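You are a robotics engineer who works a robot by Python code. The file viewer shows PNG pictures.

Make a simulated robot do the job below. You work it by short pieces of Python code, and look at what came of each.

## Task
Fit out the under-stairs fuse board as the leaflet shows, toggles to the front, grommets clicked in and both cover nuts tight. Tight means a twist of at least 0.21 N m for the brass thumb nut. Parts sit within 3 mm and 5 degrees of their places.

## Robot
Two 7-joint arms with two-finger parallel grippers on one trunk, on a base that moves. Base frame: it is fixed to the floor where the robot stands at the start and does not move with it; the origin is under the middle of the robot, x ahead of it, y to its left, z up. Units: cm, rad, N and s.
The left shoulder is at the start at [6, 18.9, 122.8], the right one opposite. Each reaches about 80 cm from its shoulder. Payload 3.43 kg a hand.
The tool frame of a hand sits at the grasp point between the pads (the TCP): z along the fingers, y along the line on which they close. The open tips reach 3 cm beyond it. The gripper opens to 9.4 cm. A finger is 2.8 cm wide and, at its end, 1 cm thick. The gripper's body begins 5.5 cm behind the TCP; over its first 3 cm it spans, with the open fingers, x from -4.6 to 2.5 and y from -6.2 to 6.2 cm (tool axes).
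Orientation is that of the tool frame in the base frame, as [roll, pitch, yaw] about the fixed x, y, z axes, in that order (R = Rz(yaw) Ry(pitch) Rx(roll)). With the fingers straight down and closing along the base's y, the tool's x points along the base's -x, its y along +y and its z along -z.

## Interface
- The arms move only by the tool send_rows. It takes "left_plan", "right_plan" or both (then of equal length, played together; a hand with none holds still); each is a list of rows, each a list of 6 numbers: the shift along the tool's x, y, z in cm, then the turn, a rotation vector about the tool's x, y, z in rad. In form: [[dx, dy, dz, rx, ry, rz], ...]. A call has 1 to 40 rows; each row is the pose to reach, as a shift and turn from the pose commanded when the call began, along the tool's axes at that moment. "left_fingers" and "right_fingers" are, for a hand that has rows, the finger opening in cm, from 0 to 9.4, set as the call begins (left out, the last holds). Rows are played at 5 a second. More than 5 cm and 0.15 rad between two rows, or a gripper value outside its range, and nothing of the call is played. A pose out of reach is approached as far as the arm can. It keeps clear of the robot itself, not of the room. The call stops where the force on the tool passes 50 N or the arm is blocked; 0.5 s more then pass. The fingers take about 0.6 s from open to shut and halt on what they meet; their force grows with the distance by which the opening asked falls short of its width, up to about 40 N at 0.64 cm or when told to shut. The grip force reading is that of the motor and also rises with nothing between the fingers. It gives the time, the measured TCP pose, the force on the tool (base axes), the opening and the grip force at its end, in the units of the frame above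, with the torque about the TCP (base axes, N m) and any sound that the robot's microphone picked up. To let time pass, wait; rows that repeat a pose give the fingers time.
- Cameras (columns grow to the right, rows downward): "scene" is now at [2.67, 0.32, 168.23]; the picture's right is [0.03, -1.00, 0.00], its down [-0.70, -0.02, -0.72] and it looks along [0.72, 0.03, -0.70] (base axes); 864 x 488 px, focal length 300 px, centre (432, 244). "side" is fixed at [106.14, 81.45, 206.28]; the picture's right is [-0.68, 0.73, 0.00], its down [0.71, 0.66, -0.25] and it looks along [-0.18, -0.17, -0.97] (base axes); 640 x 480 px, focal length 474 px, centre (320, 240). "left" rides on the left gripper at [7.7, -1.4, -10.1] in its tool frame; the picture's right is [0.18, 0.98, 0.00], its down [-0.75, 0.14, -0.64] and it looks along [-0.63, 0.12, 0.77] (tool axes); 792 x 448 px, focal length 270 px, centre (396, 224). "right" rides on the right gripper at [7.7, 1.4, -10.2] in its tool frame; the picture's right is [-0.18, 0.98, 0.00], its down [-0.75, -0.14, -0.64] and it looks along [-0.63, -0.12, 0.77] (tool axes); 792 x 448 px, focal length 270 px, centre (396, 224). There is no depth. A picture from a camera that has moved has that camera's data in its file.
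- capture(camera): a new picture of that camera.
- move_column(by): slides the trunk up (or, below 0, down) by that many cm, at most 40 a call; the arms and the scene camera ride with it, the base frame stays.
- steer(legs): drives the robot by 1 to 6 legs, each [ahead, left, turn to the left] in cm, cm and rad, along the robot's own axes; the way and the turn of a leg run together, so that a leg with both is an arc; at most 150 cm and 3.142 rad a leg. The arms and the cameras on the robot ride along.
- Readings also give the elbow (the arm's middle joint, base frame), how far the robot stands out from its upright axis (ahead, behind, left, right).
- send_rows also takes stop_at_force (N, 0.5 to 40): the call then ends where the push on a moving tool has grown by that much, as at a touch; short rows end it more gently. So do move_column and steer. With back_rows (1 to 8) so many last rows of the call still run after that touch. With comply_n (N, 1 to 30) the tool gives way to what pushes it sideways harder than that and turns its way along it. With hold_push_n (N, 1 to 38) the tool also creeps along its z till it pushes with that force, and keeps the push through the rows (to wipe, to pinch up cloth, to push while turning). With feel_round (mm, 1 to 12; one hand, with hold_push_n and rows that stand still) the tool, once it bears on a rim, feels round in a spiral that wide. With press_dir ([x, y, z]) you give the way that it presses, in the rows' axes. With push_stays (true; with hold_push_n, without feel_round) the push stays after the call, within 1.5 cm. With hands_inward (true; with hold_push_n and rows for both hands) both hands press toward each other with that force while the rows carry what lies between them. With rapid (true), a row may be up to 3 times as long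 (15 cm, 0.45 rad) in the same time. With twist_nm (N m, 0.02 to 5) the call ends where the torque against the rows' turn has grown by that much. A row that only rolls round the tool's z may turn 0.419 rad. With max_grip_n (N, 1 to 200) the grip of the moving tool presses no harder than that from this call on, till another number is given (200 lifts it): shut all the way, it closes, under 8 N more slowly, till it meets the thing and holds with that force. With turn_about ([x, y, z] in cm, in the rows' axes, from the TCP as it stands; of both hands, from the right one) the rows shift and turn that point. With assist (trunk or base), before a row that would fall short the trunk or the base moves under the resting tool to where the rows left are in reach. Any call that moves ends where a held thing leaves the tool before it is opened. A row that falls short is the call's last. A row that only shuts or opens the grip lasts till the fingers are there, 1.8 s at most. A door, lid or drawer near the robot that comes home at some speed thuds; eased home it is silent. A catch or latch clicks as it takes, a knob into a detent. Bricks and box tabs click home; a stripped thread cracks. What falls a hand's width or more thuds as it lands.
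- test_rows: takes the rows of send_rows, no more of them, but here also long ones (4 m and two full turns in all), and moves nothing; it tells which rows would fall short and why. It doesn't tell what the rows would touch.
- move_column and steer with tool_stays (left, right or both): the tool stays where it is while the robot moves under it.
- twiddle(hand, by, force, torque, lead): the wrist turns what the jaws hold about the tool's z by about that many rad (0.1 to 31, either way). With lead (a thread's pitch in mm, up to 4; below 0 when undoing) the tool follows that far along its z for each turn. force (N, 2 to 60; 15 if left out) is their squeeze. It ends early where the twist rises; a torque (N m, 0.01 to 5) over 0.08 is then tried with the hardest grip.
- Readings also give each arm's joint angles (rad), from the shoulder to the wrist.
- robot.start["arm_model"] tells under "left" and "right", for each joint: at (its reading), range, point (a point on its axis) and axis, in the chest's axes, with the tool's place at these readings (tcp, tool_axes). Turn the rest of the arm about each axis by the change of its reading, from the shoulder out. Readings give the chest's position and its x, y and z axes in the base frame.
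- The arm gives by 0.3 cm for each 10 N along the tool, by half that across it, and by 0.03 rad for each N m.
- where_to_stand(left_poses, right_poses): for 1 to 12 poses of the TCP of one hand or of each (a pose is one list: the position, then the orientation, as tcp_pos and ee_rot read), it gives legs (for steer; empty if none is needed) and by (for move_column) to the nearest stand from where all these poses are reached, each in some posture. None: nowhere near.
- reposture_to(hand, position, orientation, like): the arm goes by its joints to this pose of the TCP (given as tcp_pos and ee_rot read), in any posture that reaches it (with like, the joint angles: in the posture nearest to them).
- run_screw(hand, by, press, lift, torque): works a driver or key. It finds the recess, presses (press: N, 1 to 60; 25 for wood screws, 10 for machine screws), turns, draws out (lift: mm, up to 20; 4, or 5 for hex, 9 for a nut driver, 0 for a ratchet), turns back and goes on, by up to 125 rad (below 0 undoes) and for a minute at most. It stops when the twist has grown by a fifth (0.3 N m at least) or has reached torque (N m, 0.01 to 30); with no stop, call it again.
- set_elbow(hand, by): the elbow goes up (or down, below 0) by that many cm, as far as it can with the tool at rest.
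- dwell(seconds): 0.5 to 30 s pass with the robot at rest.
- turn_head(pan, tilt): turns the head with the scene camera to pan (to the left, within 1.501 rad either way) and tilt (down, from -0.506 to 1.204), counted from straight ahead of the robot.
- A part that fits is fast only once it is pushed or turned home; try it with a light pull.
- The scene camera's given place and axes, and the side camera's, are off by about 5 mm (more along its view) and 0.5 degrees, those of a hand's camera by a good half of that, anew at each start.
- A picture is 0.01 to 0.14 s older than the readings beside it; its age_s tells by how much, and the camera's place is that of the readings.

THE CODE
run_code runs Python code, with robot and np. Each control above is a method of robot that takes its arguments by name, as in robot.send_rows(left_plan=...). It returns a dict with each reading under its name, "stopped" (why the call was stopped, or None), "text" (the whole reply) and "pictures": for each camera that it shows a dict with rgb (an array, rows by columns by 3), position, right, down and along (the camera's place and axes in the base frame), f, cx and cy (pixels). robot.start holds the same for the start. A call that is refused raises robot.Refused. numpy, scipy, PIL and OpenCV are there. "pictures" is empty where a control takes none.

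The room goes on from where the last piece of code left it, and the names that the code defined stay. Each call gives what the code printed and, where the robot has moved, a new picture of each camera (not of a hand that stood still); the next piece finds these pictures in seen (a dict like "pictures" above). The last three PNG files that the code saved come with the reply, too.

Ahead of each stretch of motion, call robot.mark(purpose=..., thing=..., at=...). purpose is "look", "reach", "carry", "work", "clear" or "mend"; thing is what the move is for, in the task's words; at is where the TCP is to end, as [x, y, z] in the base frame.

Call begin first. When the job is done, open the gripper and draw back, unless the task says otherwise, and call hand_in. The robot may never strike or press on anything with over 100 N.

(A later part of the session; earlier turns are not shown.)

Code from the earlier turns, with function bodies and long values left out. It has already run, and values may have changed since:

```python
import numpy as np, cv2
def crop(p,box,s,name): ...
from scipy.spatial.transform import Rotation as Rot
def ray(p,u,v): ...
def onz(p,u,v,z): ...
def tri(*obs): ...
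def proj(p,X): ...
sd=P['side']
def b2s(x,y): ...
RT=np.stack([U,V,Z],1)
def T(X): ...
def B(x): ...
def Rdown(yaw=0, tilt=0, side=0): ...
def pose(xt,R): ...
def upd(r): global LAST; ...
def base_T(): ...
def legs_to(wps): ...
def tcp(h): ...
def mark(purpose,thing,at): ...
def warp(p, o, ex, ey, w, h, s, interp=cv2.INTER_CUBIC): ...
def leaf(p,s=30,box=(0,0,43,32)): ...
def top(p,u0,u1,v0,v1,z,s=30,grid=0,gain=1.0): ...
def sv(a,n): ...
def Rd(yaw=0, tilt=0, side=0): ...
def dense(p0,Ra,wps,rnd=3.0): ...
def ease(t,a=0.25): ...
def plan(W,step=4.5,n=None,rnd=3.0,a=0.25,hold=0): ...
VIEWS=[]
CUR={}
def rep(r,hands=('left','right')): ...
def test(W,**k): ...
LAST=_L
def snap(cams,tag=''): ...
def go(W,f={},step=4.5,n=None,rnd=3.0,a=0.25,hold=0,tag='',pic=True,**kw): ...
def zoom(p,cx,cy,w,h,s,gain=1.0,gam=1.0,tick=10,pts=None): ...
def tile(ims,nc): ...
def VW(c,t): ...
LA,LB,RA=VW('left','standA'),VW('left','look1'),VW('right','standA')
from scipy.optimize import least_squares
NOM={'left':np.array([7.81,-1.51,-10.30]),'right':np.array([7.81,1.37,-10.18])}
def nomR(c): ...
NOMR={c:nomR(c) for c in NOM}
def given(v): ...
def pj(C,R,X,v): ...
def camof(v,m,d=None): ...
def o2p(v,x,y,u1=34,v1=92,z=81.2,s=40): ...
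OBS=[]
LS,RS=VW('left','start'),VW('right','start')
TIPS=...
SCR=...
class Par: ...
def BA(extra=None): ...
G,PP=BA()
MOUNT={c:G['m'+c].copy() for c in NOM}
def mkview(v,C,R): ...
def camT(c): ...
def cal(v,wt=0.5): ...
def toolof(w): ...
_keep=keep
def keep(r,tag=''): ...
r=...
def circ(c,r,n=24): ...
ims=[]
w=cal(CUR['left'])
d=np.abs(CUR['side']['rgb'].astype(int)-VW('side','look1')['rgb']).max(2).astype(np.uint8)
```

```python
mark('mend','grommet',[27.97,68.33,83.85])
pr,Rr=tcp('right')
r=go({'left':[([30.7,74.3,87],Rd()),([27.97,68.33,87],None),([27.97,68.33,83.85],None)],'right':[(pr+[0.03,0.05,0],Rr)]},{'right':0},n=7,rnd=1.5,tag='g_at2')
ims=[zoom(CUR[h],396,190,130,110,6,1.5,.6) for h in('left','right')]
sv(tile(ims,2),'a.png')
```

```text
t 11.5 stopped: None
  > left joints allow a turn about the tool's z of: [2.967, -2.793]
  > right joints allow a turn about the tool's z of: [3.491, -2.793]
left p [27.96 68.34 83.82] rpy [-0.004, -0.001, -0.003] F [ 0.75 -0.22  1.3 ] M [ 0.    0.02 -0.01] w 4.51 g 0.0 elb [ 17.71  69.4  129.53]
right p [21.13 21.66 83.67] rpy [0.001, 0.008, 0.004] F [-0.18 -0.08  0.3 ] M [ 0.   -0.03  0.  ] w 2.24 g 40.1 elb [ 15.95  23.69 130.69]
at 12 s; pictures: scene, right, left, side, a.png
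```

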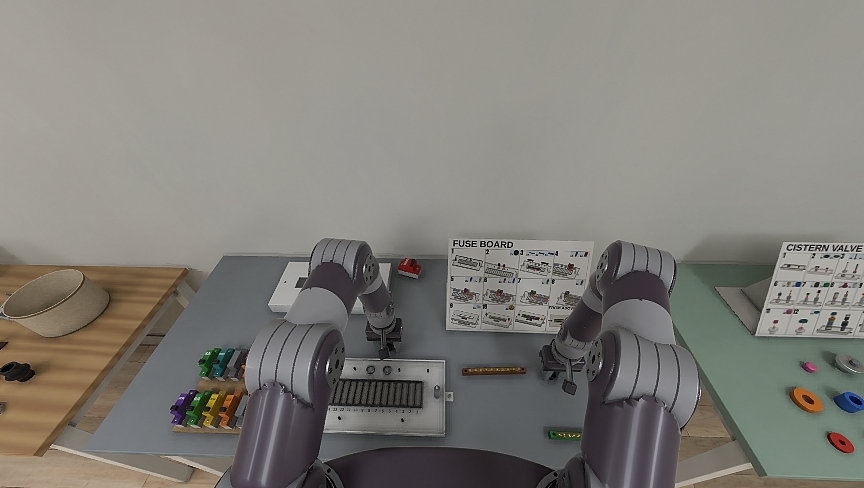

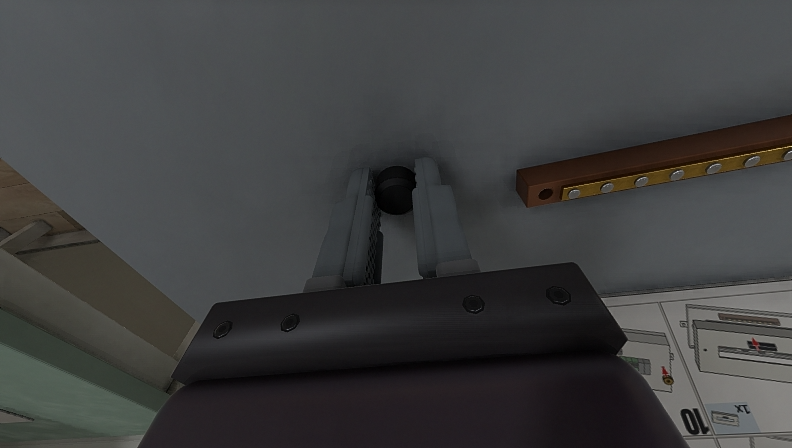

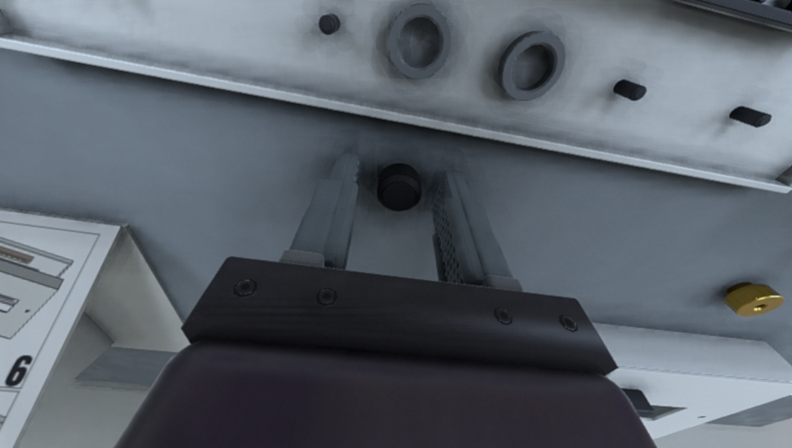

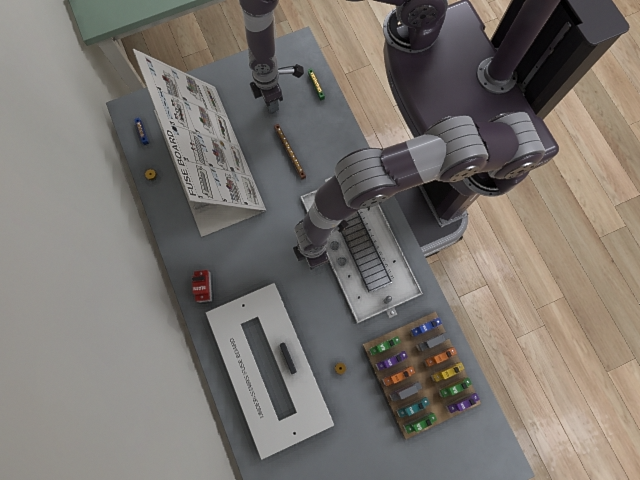

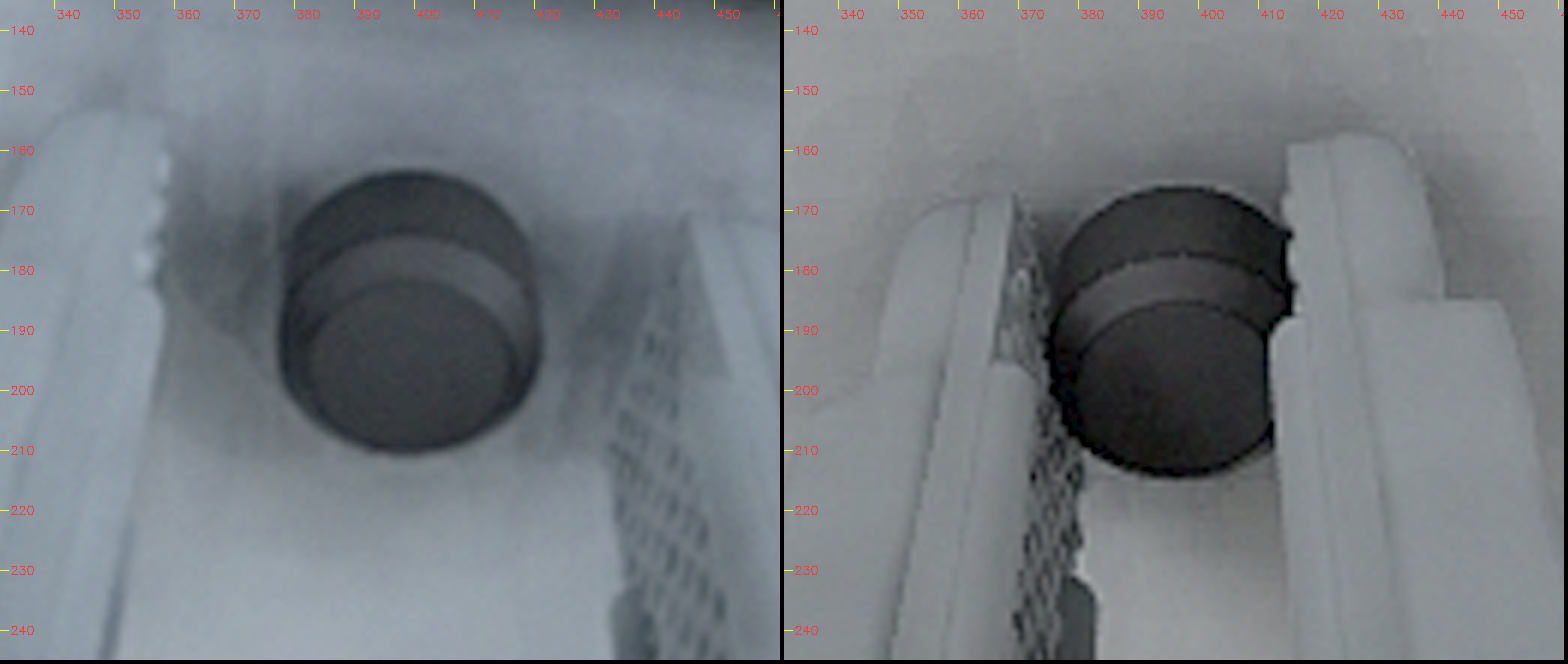

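```python
def grip(h,w,n=1,**kw):
    hs=[h] if isinstance(h,str) else h
    a={}
    for x in hs: a[x+'_plan']=[[0.]*6]*n; a[x+'_fingers']=float(w)
    r=upd(robot.send_rows(**a,**kw)); rep(r,hs); return r
mark('reach','grommet',[27.97,68.33,83.85])
grip('left',0); snap(['left'],'g_held')
if LAST['left_width']>1.9:
    mark('carry','grommet',[21.4,72.7,86.3])
    r=go({'left':[([27.97,68.33,87],Rd()),([21.4,72.7,87],None),([21.4,72.7,86.3],None)],
          'right':[([21.1,21.7,88],Rd()),([21.3,52,89.5],None)]},rnd=2,tag='g_hov')
    w=cal(CUR['left'])
    sv(top(w,15,26,62,84,81.08,60,1,1.3),'a.png')
    sv(top(cal(CUR['right']),12,28,52,80,81.08,50,1,1.6),'b.png')
```

```text
t 12.1 stopped: None
  > left joints allow a turn about the tool's z of: [2.967, -2.793]
left p [27.87 68.1  83.88] rpy [-0.004, 0.0, -0.003] F [0.69 0.41 0.8 ] M [0.   0.02 0.02] w 2.22 g 39.8 elb [ 17.52  69.15 129.69]
t 15.4 stopped: None
  > left joints allow a turn about the tool's z of: [2.967, -2.967]
  > right joints allow a turn about the tool's z of: [2.443, -3.491]
left p [21.42 72.66 86.29] rpy [0.004, 0.0, 0.006] F [-0.52 -0.55 -0.4 ] M [ 0.04 -0.02  0.03] w 2.22 g 40.1 elb [ 15.67  72.59 133.48]
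right p [21.32 52.14 89.59] rpy [-0.001, -0.002, -0.005] F [-0.71  0.13 -0.6 ] M [ 0.01 -0.01 -0.01] w 2.24 g 39.9 elb [ 12.98  47.77 136.19]
at 15 s; pictures: scene, right, left, side, a.png, b.png
```

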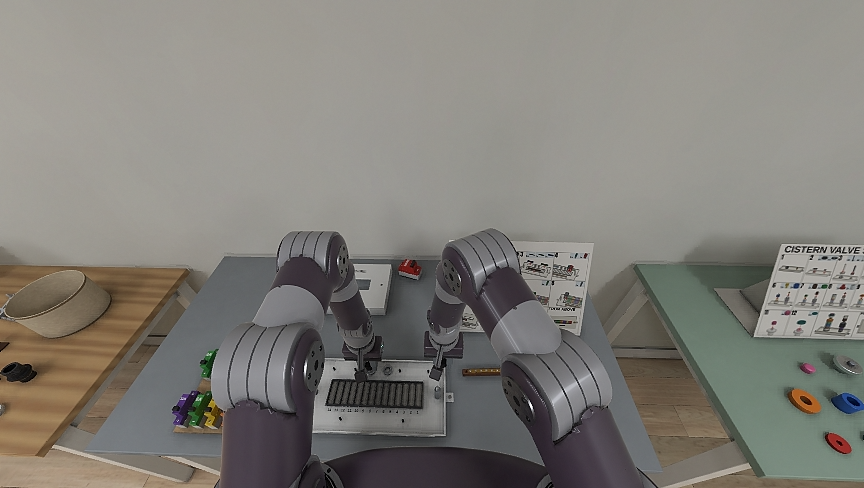

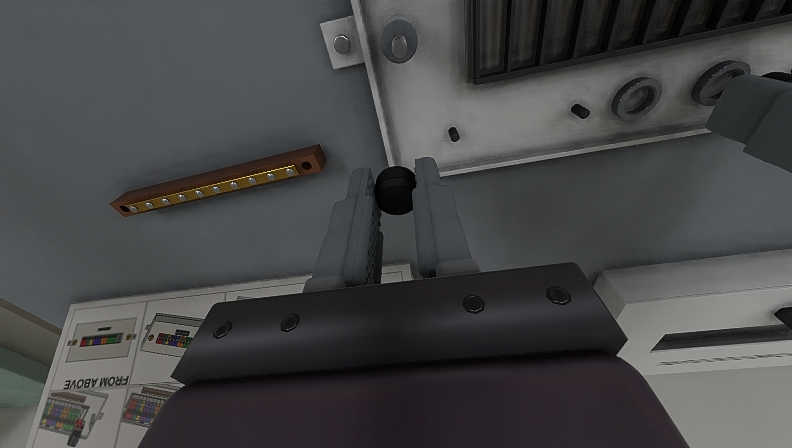

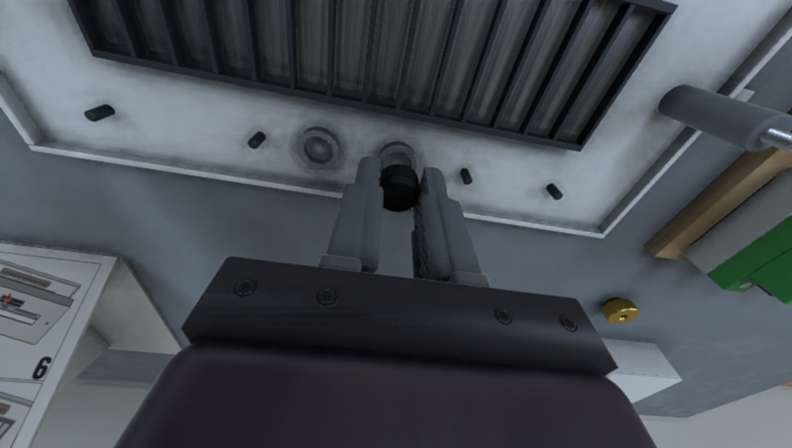

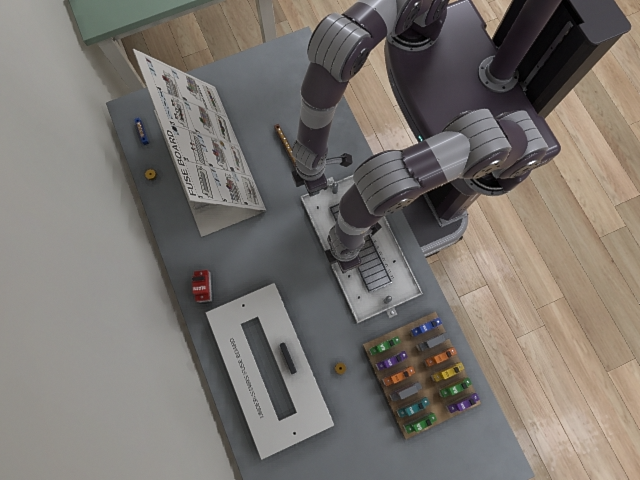

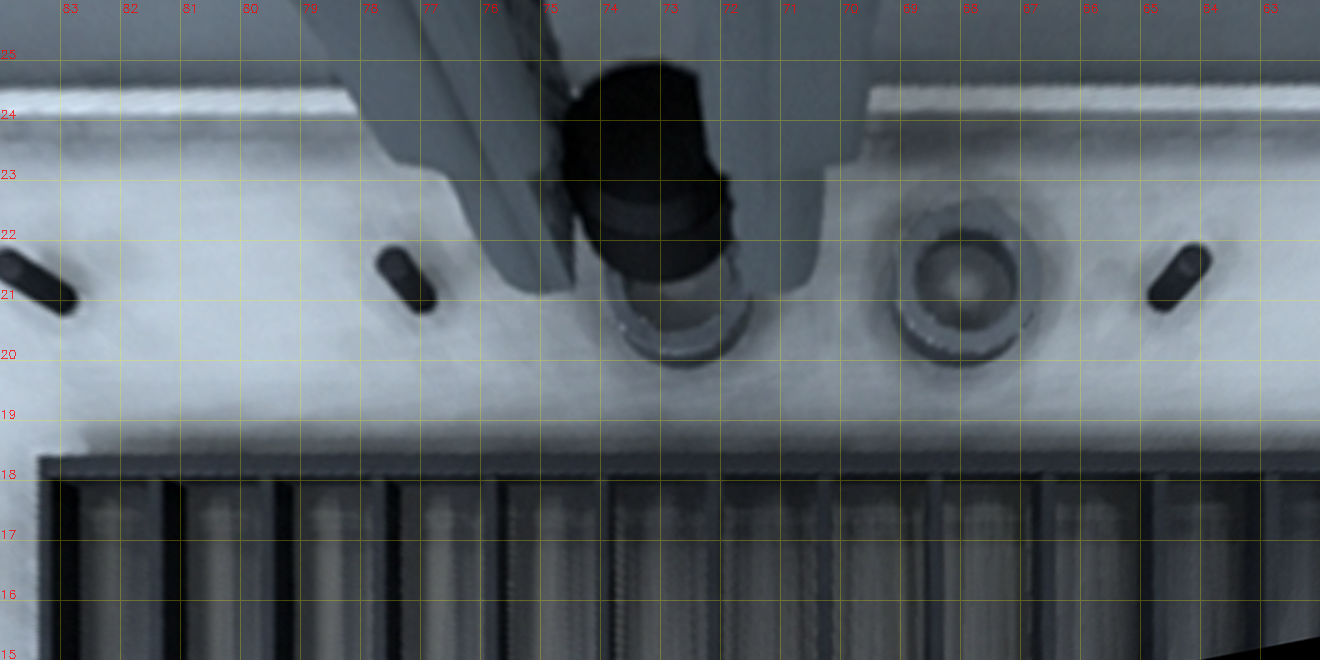

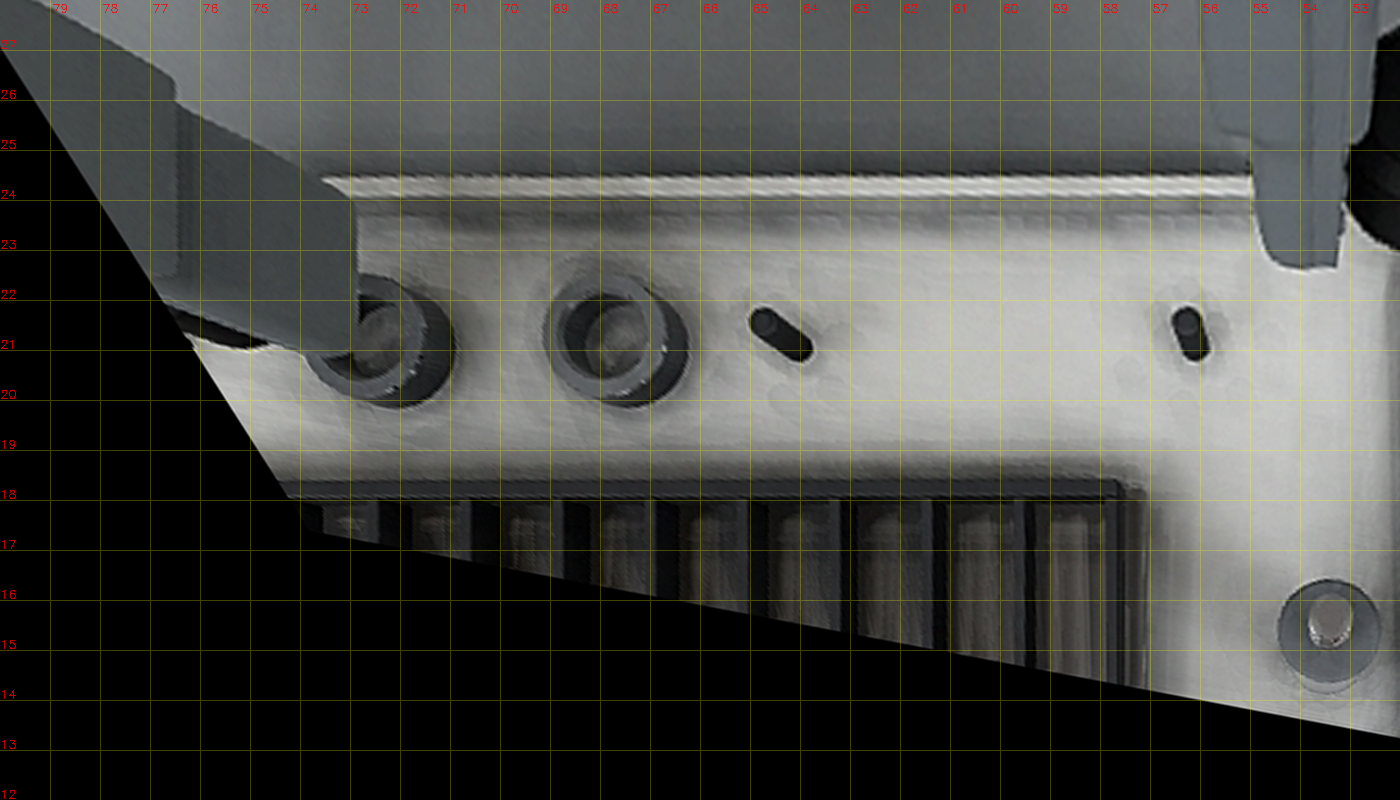

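```python
from scipy.ndimage import map_coordinates, gaussian_filter
def boxpts(lo,hi): return np.array([[x,y,z] for x in(lo[0],hi[0]) for y in(lo[1],hi[1]) for z in(lo[2],hi[2])],float)
def handmask(v,held=None):
    m=np.zeros(v['rgb'].shape[:2],np.uint8); o,Rc=camT(v['cam']); w=v['w']/2
    def fill(X): cv2.fillConvexPoly(m,cv2.convexHull(np.round(pj(o,Rc,X,v)).astype(np.int32)),1)
    for s in(-1,1):
        fill(boxpts([-1.45,s*(w-.05),1],[1.45,s*(w+1.1),3.05]));fill(boxpts([-1.45,s*(w-.15),-5.5],[1.45,s*(w+1.75),1.4]));fill(boxpts([-1.6,s*(w-.1),-6],[1.6,s*(w+2.2),-3.8]))
    poly=np.array([(228,252),(580,295),(622,370),(685,448),(110,448),(178,330)])
    if v['cam']=='right': poly=np.array([(578,258),(214,300),(168,378),(130,448),(705,448),(632,338)])
    cv2.fillPoly(m,[poly.astype(np.int32)],1)
    for b in (held if held is not None else v.get('held',[])): fill(boxpts(*b))
    return cv2.dilate(m,np.ones((5,5),np.uint8))
def gray(v):
    if 'gray' not in v: v['gray']=gaussian_filter(v['rgb'].astype(np.float32),(0.6,0.6,0))
    return v['gray']
def seg(A,Bp,n3,N):
    t=((np.arange(N)+.5)/N)[:,None]; X=np.asarray(A,float)*(1-t)+np.asarray(Bp,float)*t
    return X,np.tile(np.asarray(Bp,float)-A,(N,1)),np.tile(np.asarray(n3,float),(N,1))
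def arc(c,r,a):
    n=np.stack([np.cos(a),np.sin(a),0*a],-1); return np.asarray(c,float)+r*n,np.stack([-n[:,1],n[:,0],0*a],-1),n
def cylsil(c,r,z0,z1,C,N=8,base=True):
    d=np.asarray(c[:2])-C[:2]; D=np.linalg.norm(d); a0=np.arctan2(d[1],d[0]); half=np.pi-np.arccos(min(1,r/D))
    t=(np.arange(N)+.5)/N*2-1; out=[arc([c[0],c[1],z1],r,a0+t*half)]
    if base: out.append(arc([c[0],c[1],z0],r,a0+np.pi+t*(np.pi-half)))
    for s in(-1,1):
        n=np.array([np.cos(a0+s*half),np.sin(a0+s*half),0]); p=np.array([c[0],c[1],0])+r*n
        out.append(seg(p+[0,0,z0],p+[0,0,z1],n,max(2,N//3)))
    return tuple(np.concatenate(x) for x in zip(*out))
def boxsil(lo,hi,C,N=(8,20,2),base=True):
    # 4 horizontal silhouette edges (top or bottom, as seen from C)
    out=[]
    for ax in(0,1):
        for s,val in((-1,lo[ax]),(1,hi[ax])):
            z=lo[2] if s*(C[ax]-val)>0 and base else hi[2]
            A=np.array([lo[0],lo[1],z],float);Bp=np.array([hi[0],hi[1],z],float);A[ax]=Bp[ax]=val;n=np.zeros(3);n[ax]=s
            out.append(seg(A,Bp,n,N[1-ax]))
    return tuple(np.concatenate(x) for x in zip(*out))
def findedges(v,C,R,X,Tn,Nn,pol,rng,mask,thr=4):
    q=pj(C,R,X,v); t=pj(C,R,X+1e-3*Tn,v)-q; t/=np.linalg.norm(t,axis=1,keepdims=True)+1e-12
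    n=np.stack([-t[:,1],t[:,0]],1); n*=np.sign(((pj(C,R,X+1e-3*Nn,v)-q)*n).sum(1))[:,None]
    H,Wd=mask.shape; ok=(q[:,0]>4)&(q[:,0]<Wd-4)&(q[:,1]>4)&(q[:,1]<H-4)&(((X-C)@R)[:,2]>1)
    qi=np.clip(np.nan_to_num(q),0,[Wd-1,H-1]).astype(int); ok&=mask[qi[:,1],qi[:,0]]==0
    s=np.arange(-rng-.5,rng+.51,.25); S_=q[:,None,None]+s[None,:,None,None]*n[:,None,None]+np.array([-1,0,1.])[None,None,:,None]*t[:,None,None]-.5
    S_=np.nan_to_num(S_); I=np.stack([map_coordinates(gray(v)[...,k],[S_[...,1],S_[...,0]],order=1,mode='nearest').mean(2) for k in range(3)],-1)
    D=(I[:,4:]-I[:,:-4]); sc=s[2:-2]; pol=np.broadcast_to(pol,(len(X),))
    D=np.where(pol[:,None]==0,np.sqrt((D**2).mean(-1)),D.mean(-1)*pol[:,None])
    D=gaussian_filter(D,(0,1.2),mode='nearest')
    k=np.argmax(D*np.exp(-.5*(sc/(rng*1.2))**2),1); i=np.arange(len(X))
    for _ in range(3):
        k=np.clip(k,1,len(sc)-2); k=k+(D[i,k+1]>D[i,k]).astype(int)-(D[i,k-1]>D[i,k]).astype(int)
    ok&=(k>0)&(k<len(sc)-1); k=np.clip(k,1,len(sc)-2); a,b,c=D[i,k-1],D[i,k],D[i,k+1]; ok&=b>thr
    off=sc[k]+.25*np.clip(.5*(a-c)/(a-2*b+c-1e-9),-1,1)
    return q+off[:,None]*n,n,ok
def Rz(a): return Rot.from_euler('z',float(a)).as_matrix()
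def boardprims(g,C,use=None):
    # board frame: x to the back, y to the left, z from the plate's top. C: camera in that frame
    P_=[]; a,b,t,h=g['rim']
    def add(k,x,pol):
        if use is None or k in use: P_.append((*x,np.full(len(x[0]),pol)))
    add('rim',boxsil([-b,-a,0],[b,a,h],C,(20,40),False),-1)
    add('rim',boxsil([-b+t,-a+t,0],[b-t,a-t,h],C,(20,40),False),1)
    x0,x1,y0,y1,hr=g['rack']; add('rack',boxsil([x0,y0,0],[x1,y1,hr],C,(12,36)),1)
    pr,ph=g['pin']
    for k in range(6): add('pin',cylsil(g['pins'][2*k:2*k+2],pr,0,ph,C),1)
    ro,ri,ch=g['col']
    for k in range(2):
        c=g['cols'][2*k:2*k+2]; add('col',cylsil(c,ro,0,ch,C,10),1); add('col',arc([c[0],c[1],ch],ri,np.arange(16)*np.pi/8),0)
    sr,sh,tr,th=g['post']
    for k in range(2):
        c=g['posts'][2*k:2*k+2]; add('post',cylsil(c,sr,0,sh,C,10),0); add('stud',arc([c[0],c[1],th],tr,np.arange(10)*np.pi/5),0)
    return tuple(np.concatenate(x) for x in zip(*P_))
def b2t(g,X): return X@Rz(g['pose'][3]).T+g['pose'][:3]
def t2b(g,X): return (X-g['pose'][:3])@Rz(g['pose'][3])
GB=dict(pose=np.array([14.85,70.25,80.5,0.003]),rim=np.array([18.8,9.4,.4,1.05]),rack=np.array([-3.4,3.4,-12.75,12.75,1.0]),pin=np.array([.25,1.2]),
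 pins=np.array([6.5,-14.05,6.5,-5.9,6.5,6.9,6.5,13.05,-6.5,-8,-6.5,8]),col=np.array([1.25,.85,.6]),cols=np.array([6.5,-2.4,6.5,2.4]),post=np.array([.8,4.8,.3,6.2]),posts=np.array([0,-16.8,0,16.8]))
def show(v,C,R,X,box=None,s=2,gain=1.3,gam=.7):
    box=box or (396,150,792,300)
    return zoom(v,*box,s,gain,gam,tick=50,pts=[q for q in pj(C,R,X,v) if abs(q).max()<2000])
for t_ in('g_hov',):
    for c in('left','right'): VW(c,t_)['held']=[([-1.2,-1.2,1.6],[1.2,1.2,3.7])]
ims=[]
for v in(VW('left','g_hov'),VW('right','g_hov'),RA):
    C,R=given(cal(v)); ims.append(show(v,C,R,b2t(GB,boardprims(GB,t2b(GB,C))[0]),(396,125,792,250)))
sv(tile(ims,1),'a.png')
sv(top(cal(RA),4,26,49,91,80.5,36,1,1.5),'b.png');sv(top(sd,4,26,49,91,81.2,36,1,1.),'c.png')
```

```text
at 15 s; pictures: a.png, b.png, c.png
```

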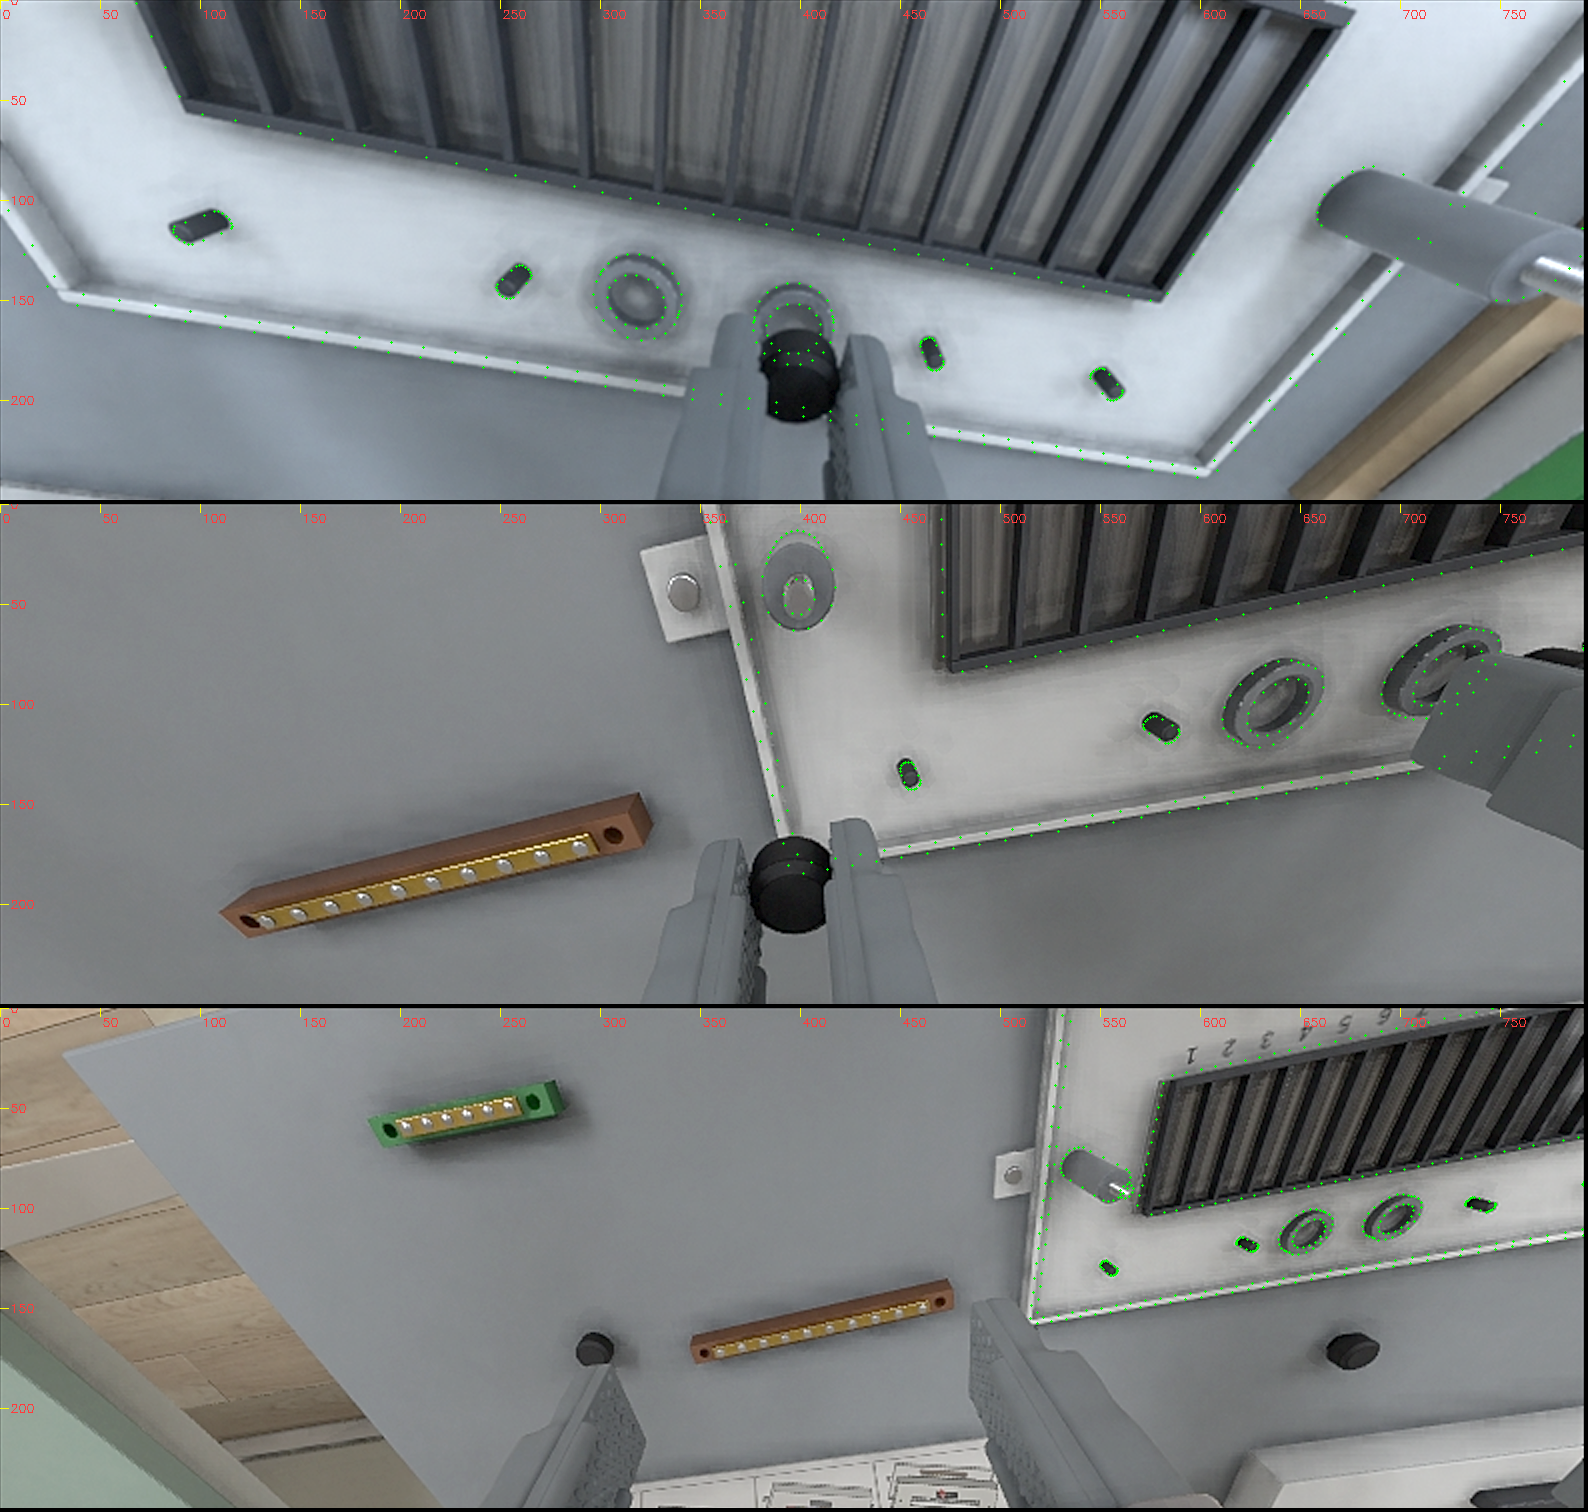

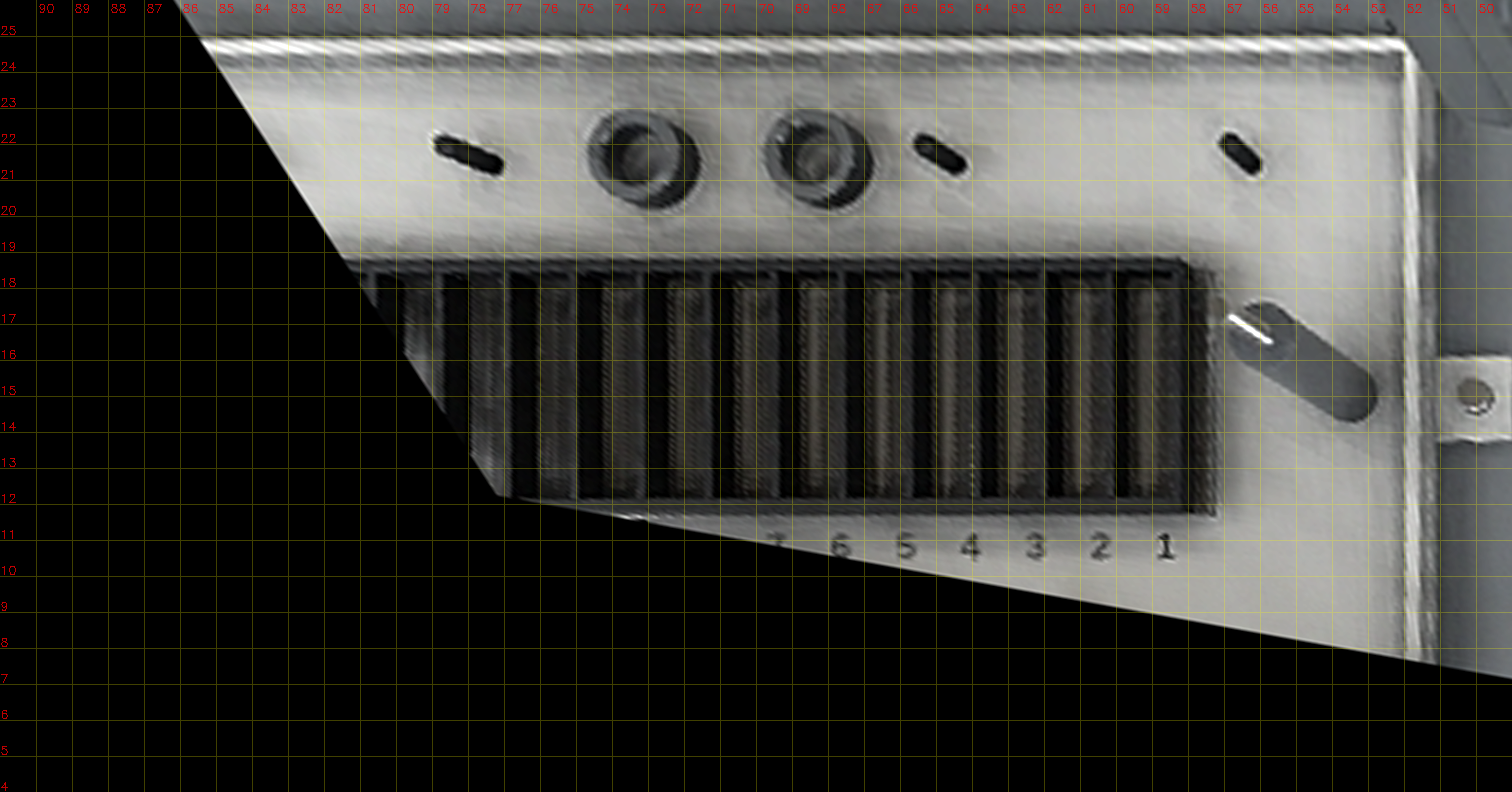

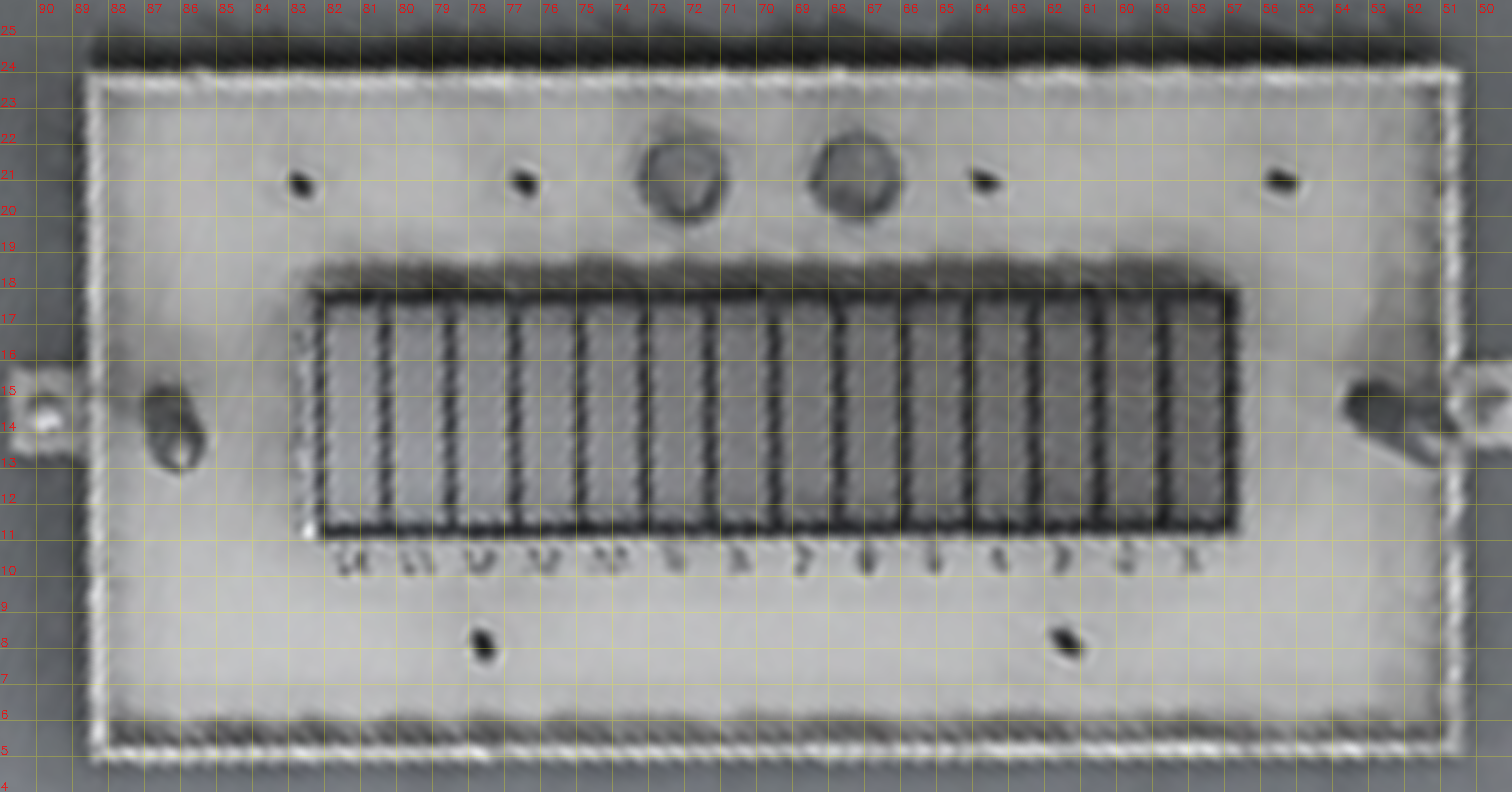

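```python
def rawcam(v):
    c=v['cam']; C1,R1=given(v); C2,R2=v['tp']+v['tR']@NOM[c],v['tR']@NOMR[c]
    return (C1+C2)/2,Rot.from_matrix([R1,R2]).mean().as_matrix()
def camof2(v,m,d=None):
    if 'raw' not in v: v['raw']=rawcam(v)
    C,R=v['raw']; C=C+R@m[:3]; R=R@Rot.from_rotvec(m[3:]).as_matrix()
    if d is not None: C=C+d[:3]; R=Rot.from_rotvec(d[3:]).as_matrix()@R
    return C,R
for c in NOM:
    vs=[v for v in VIEWS if v['cam']==c]; offs=np.array([v['tR'].T@(T(v['position'])-v['tp']) for v in vs]); print(c,offs.mean(0),offs.std(0),len(vs))
GB['pose']=np.array([14.95,70.27,80.5,0.002]);GB['rack']=np.array([-3.3,3.3,-12.7,12.7,1.]);GB['pins']=np.array([6.4,-14.1,6.4,-5.9,6.4,6.9,6.4,13.05,-6.4,-8.1,-6.4,8.1]);GB['cols']=np.array([6.4,-2.4,6.4,2.4])
def soft(r,k=1.5): return np.sign(r)*np.sqrt(k*k*np.log1p((r/k)**2))
def BA2(views,its=((3,),(2,),(1.5,)),freemount=True):
    p=Par()
    for c in NOM: p.add('m'+c,np.zeros(6),[.25]*3+[.005]*3); p.x[p.i['m'+c]]=list(MOUNT[c])
    p.add('tip',[1.38,3.0,0.05],[.05,.03,.05]);p.add('scr',[2.5,-6.4,2.14,3.9],[1,2,2,2])
    for k,x in GB.items(): p.add(k,x,0.3 if k!='pose' else [1,1,1,.05])
    for v in views: p.add(id(v),v.get('d',np.zeros(6)),None); p.pr.append((id(v),np.zeros(6),np.array([.07]*3+[.0012]*3)))
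    g={k:np.array(p.x)[i] for k,i in p.i.items()}
    for (rng,) in its:
        cor=[]
        for v in views:
            C,R=camof2(v,g['m'+v['cam']],g[id(v)]); Cb=t2b(g,C); X,Tn,Nn,pol=boardprims(g,Cb); Q=Rz(g['pose'][3]).T
            q,n,ok=findedges(v,C,R,b2t(g,X),Tn@Q,Nn@Q,pol,rng,handmask(v)); cor.append((v,Cb,q[ok],n[ok],ok))
        cache={}
        def fn(g):
            Rr=[]; key=np.concatenate([g[k] for k in GB if k!='pose']).tobytes()
            if key not in cache:
                if len(cache)>3: cache.pop(list(cache)[-1])
                cache[key]=[boardprims(g,Cb)[0][ok] for v,Cb,q,n,ok in cor]
            for (v,Cb,q,n,ok),X in zip(cor,cache[key]):
                C,R=camof2(v,g['m'+v['cam']],g[id(v)])
                Rr.append(soft(((pj(C,R,b2t(g,X),v)-q)*n).sum(1)/.4)*.6)
            cm={c:(NOM[c]+NOMR[c]@g['m'+c][:3],NOMR[c]@Rot.from_rotvec(g['m'+c][3:]).as_matrix()) for c in NOM}
            for c,w,sx,sy,q,s in TIPS: Rr.append((pj(*cm[c],[sx*g['tip'][0],sy*(w/2+g['tip'][2]),g['tip'][1]],LA)-q)/s)
            a=g['scr']
            for c in NOM:
                for y,q in zip([-a[3],-a[2],a[2],a[3]],SCR[c]): Rr.append((pj(*cm[c],[a[0],y,a[1]],LA)-q)/.3)
            Rr.append([(g['rack'][0]+g['rack'][1])/.01,(g['rack'][2]+g['rack'][3])/.01])
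            return Rr
        g=p.solve(fn,max_nfev=8); print('cost',p.r.cost,len(p.r.fun))
    for k in g:
        if isinstance(k,str): print(k,np.round(g[k],3).tolist(),np.round(p.sd[p.i[k]],3).tolist()[:6])
    for v,c in zip(views,cor): print(v['cam'],v['tag'],np.round(g[id(v)],4).tolist(),c[4].sum())
    return g
VW('left','g_held')['held']=[([-1.2,-1.2,1.6],[1.2,1.2,3.7])]
views=[LA,LB,RA,VW('left','g_at'),VW('left','g_at2'),VW('left','g_held'),VW('left','g_hov'),VW('right','g_hov')]
import time;t0=time.time();g=BA2(views,((5,),(3,),(2,),(1.5,)));print(time.time()-t0)
ims=[]
for v in(VW('left','g_hov'),VW('right','g_hov'),VW('left','g_held')):
    C,R=camof2(v,g['m'+v['cam']],g[id(v)]); ims.append(show(v,C,R,b2t(g,boardprims(g,t2b(g,C))[0]),(396,125,792,250)))
sv(tile(ims,1),'a.png')
```

```text
left [  7.77  -1.51 -10.3 ] [0.08 0.08 0.07] 7
right [  7.84   1.35 -10.13] [0.06 0.04 0.07] 6
cost 319.8660530497898 1897
cost 195.95772313897666 1886
cost 136.82829072379727 1852
cost 124.35127606136436 1843
mleft [-0.015, -0.21, 0.132, 0.001, -0.001, -0.003] [0.017, 0.031, 0.087, 0.001, 0.001, 0.001]
mright [0.037, -0.263, 0.249, -0.002, 0.001, -0.002] [0.017, 0.031, 0.085, 0.002, 0.001, 0.001]
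tip [1.38, 2.991, 0.079] [0.014, 0.03, 0.025]
scr [2.498, -6.413, 2.143, 3.902] [0.045, 0.067, 0.019, 0.034]
pose [14.918, 70.222, 80.561, 0.004] [0.053, 0.034, 0.095, 0.001]
rim [18.973, 9.474, 0.391, 0.719] [0.036, 0.02, 0.004, 0.015]
rack [-3.344, 3.344, -12.598, 12.596, 1.153] [0.011, 0.011, 0.028, 0.029, 0.024]
pin [0.28, 1.156] [0.002, 0.012]
pins [6.375, -14.087, 6.38, -5.885, 6.388, 6.89, 6.394, 13.073, -6.4, -8.1, -6.4, 8.1] [0.017, 0.029, 0.015, 0.017, 0.015, 0.018]
col [1.254, 0.842, 0.574] [0.005, 0.004, 0.015]
cols [6.387, -2.383, 6.391, 2.414] [0.015, 0.013, 0.015, 0.014]
post [0.79, 4.875, 0.295, 6.692] [0.006, 0.03, 0.008, 0.051]
posts [-0.027, -16.778, -0.003, 16.775] [0.017, 0.034, 0.016, 0.037]
left standA [0.0154, -0.0534, 0.0024, -0.0007, -0.0004, 0.0013] 281
left look1 [-0.0189, 0.0355, 0.0017, 0.0005, 0.0002, -0.0008] 108
right standA [-0.0411, 0.0029, -0.0142, -0.0005, 0.0003, -0.0001] 322
left g_at [-0.0375, -0.0204, -0.0033, 0.0, 0.0002, 0.0005] 64
left g_at2 [0.0046, -0.0166, -0.0367, -0.0004, -0.0, -0.0009] 199
left g_held [0.0188, 0.0713, 0.0054, 0.0003, -0.0001, -0.0003] 208
left g_hov [0.0228, -0.0153, -0.0096, -0.0007, 0.0001, -0.0002] 289
right g_hov [0.0361, -0.0038, 0.054, -0.0004, -0.0006, 0.0005] 223
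64.00434017181396
at 15 s; pictures: a.png
```

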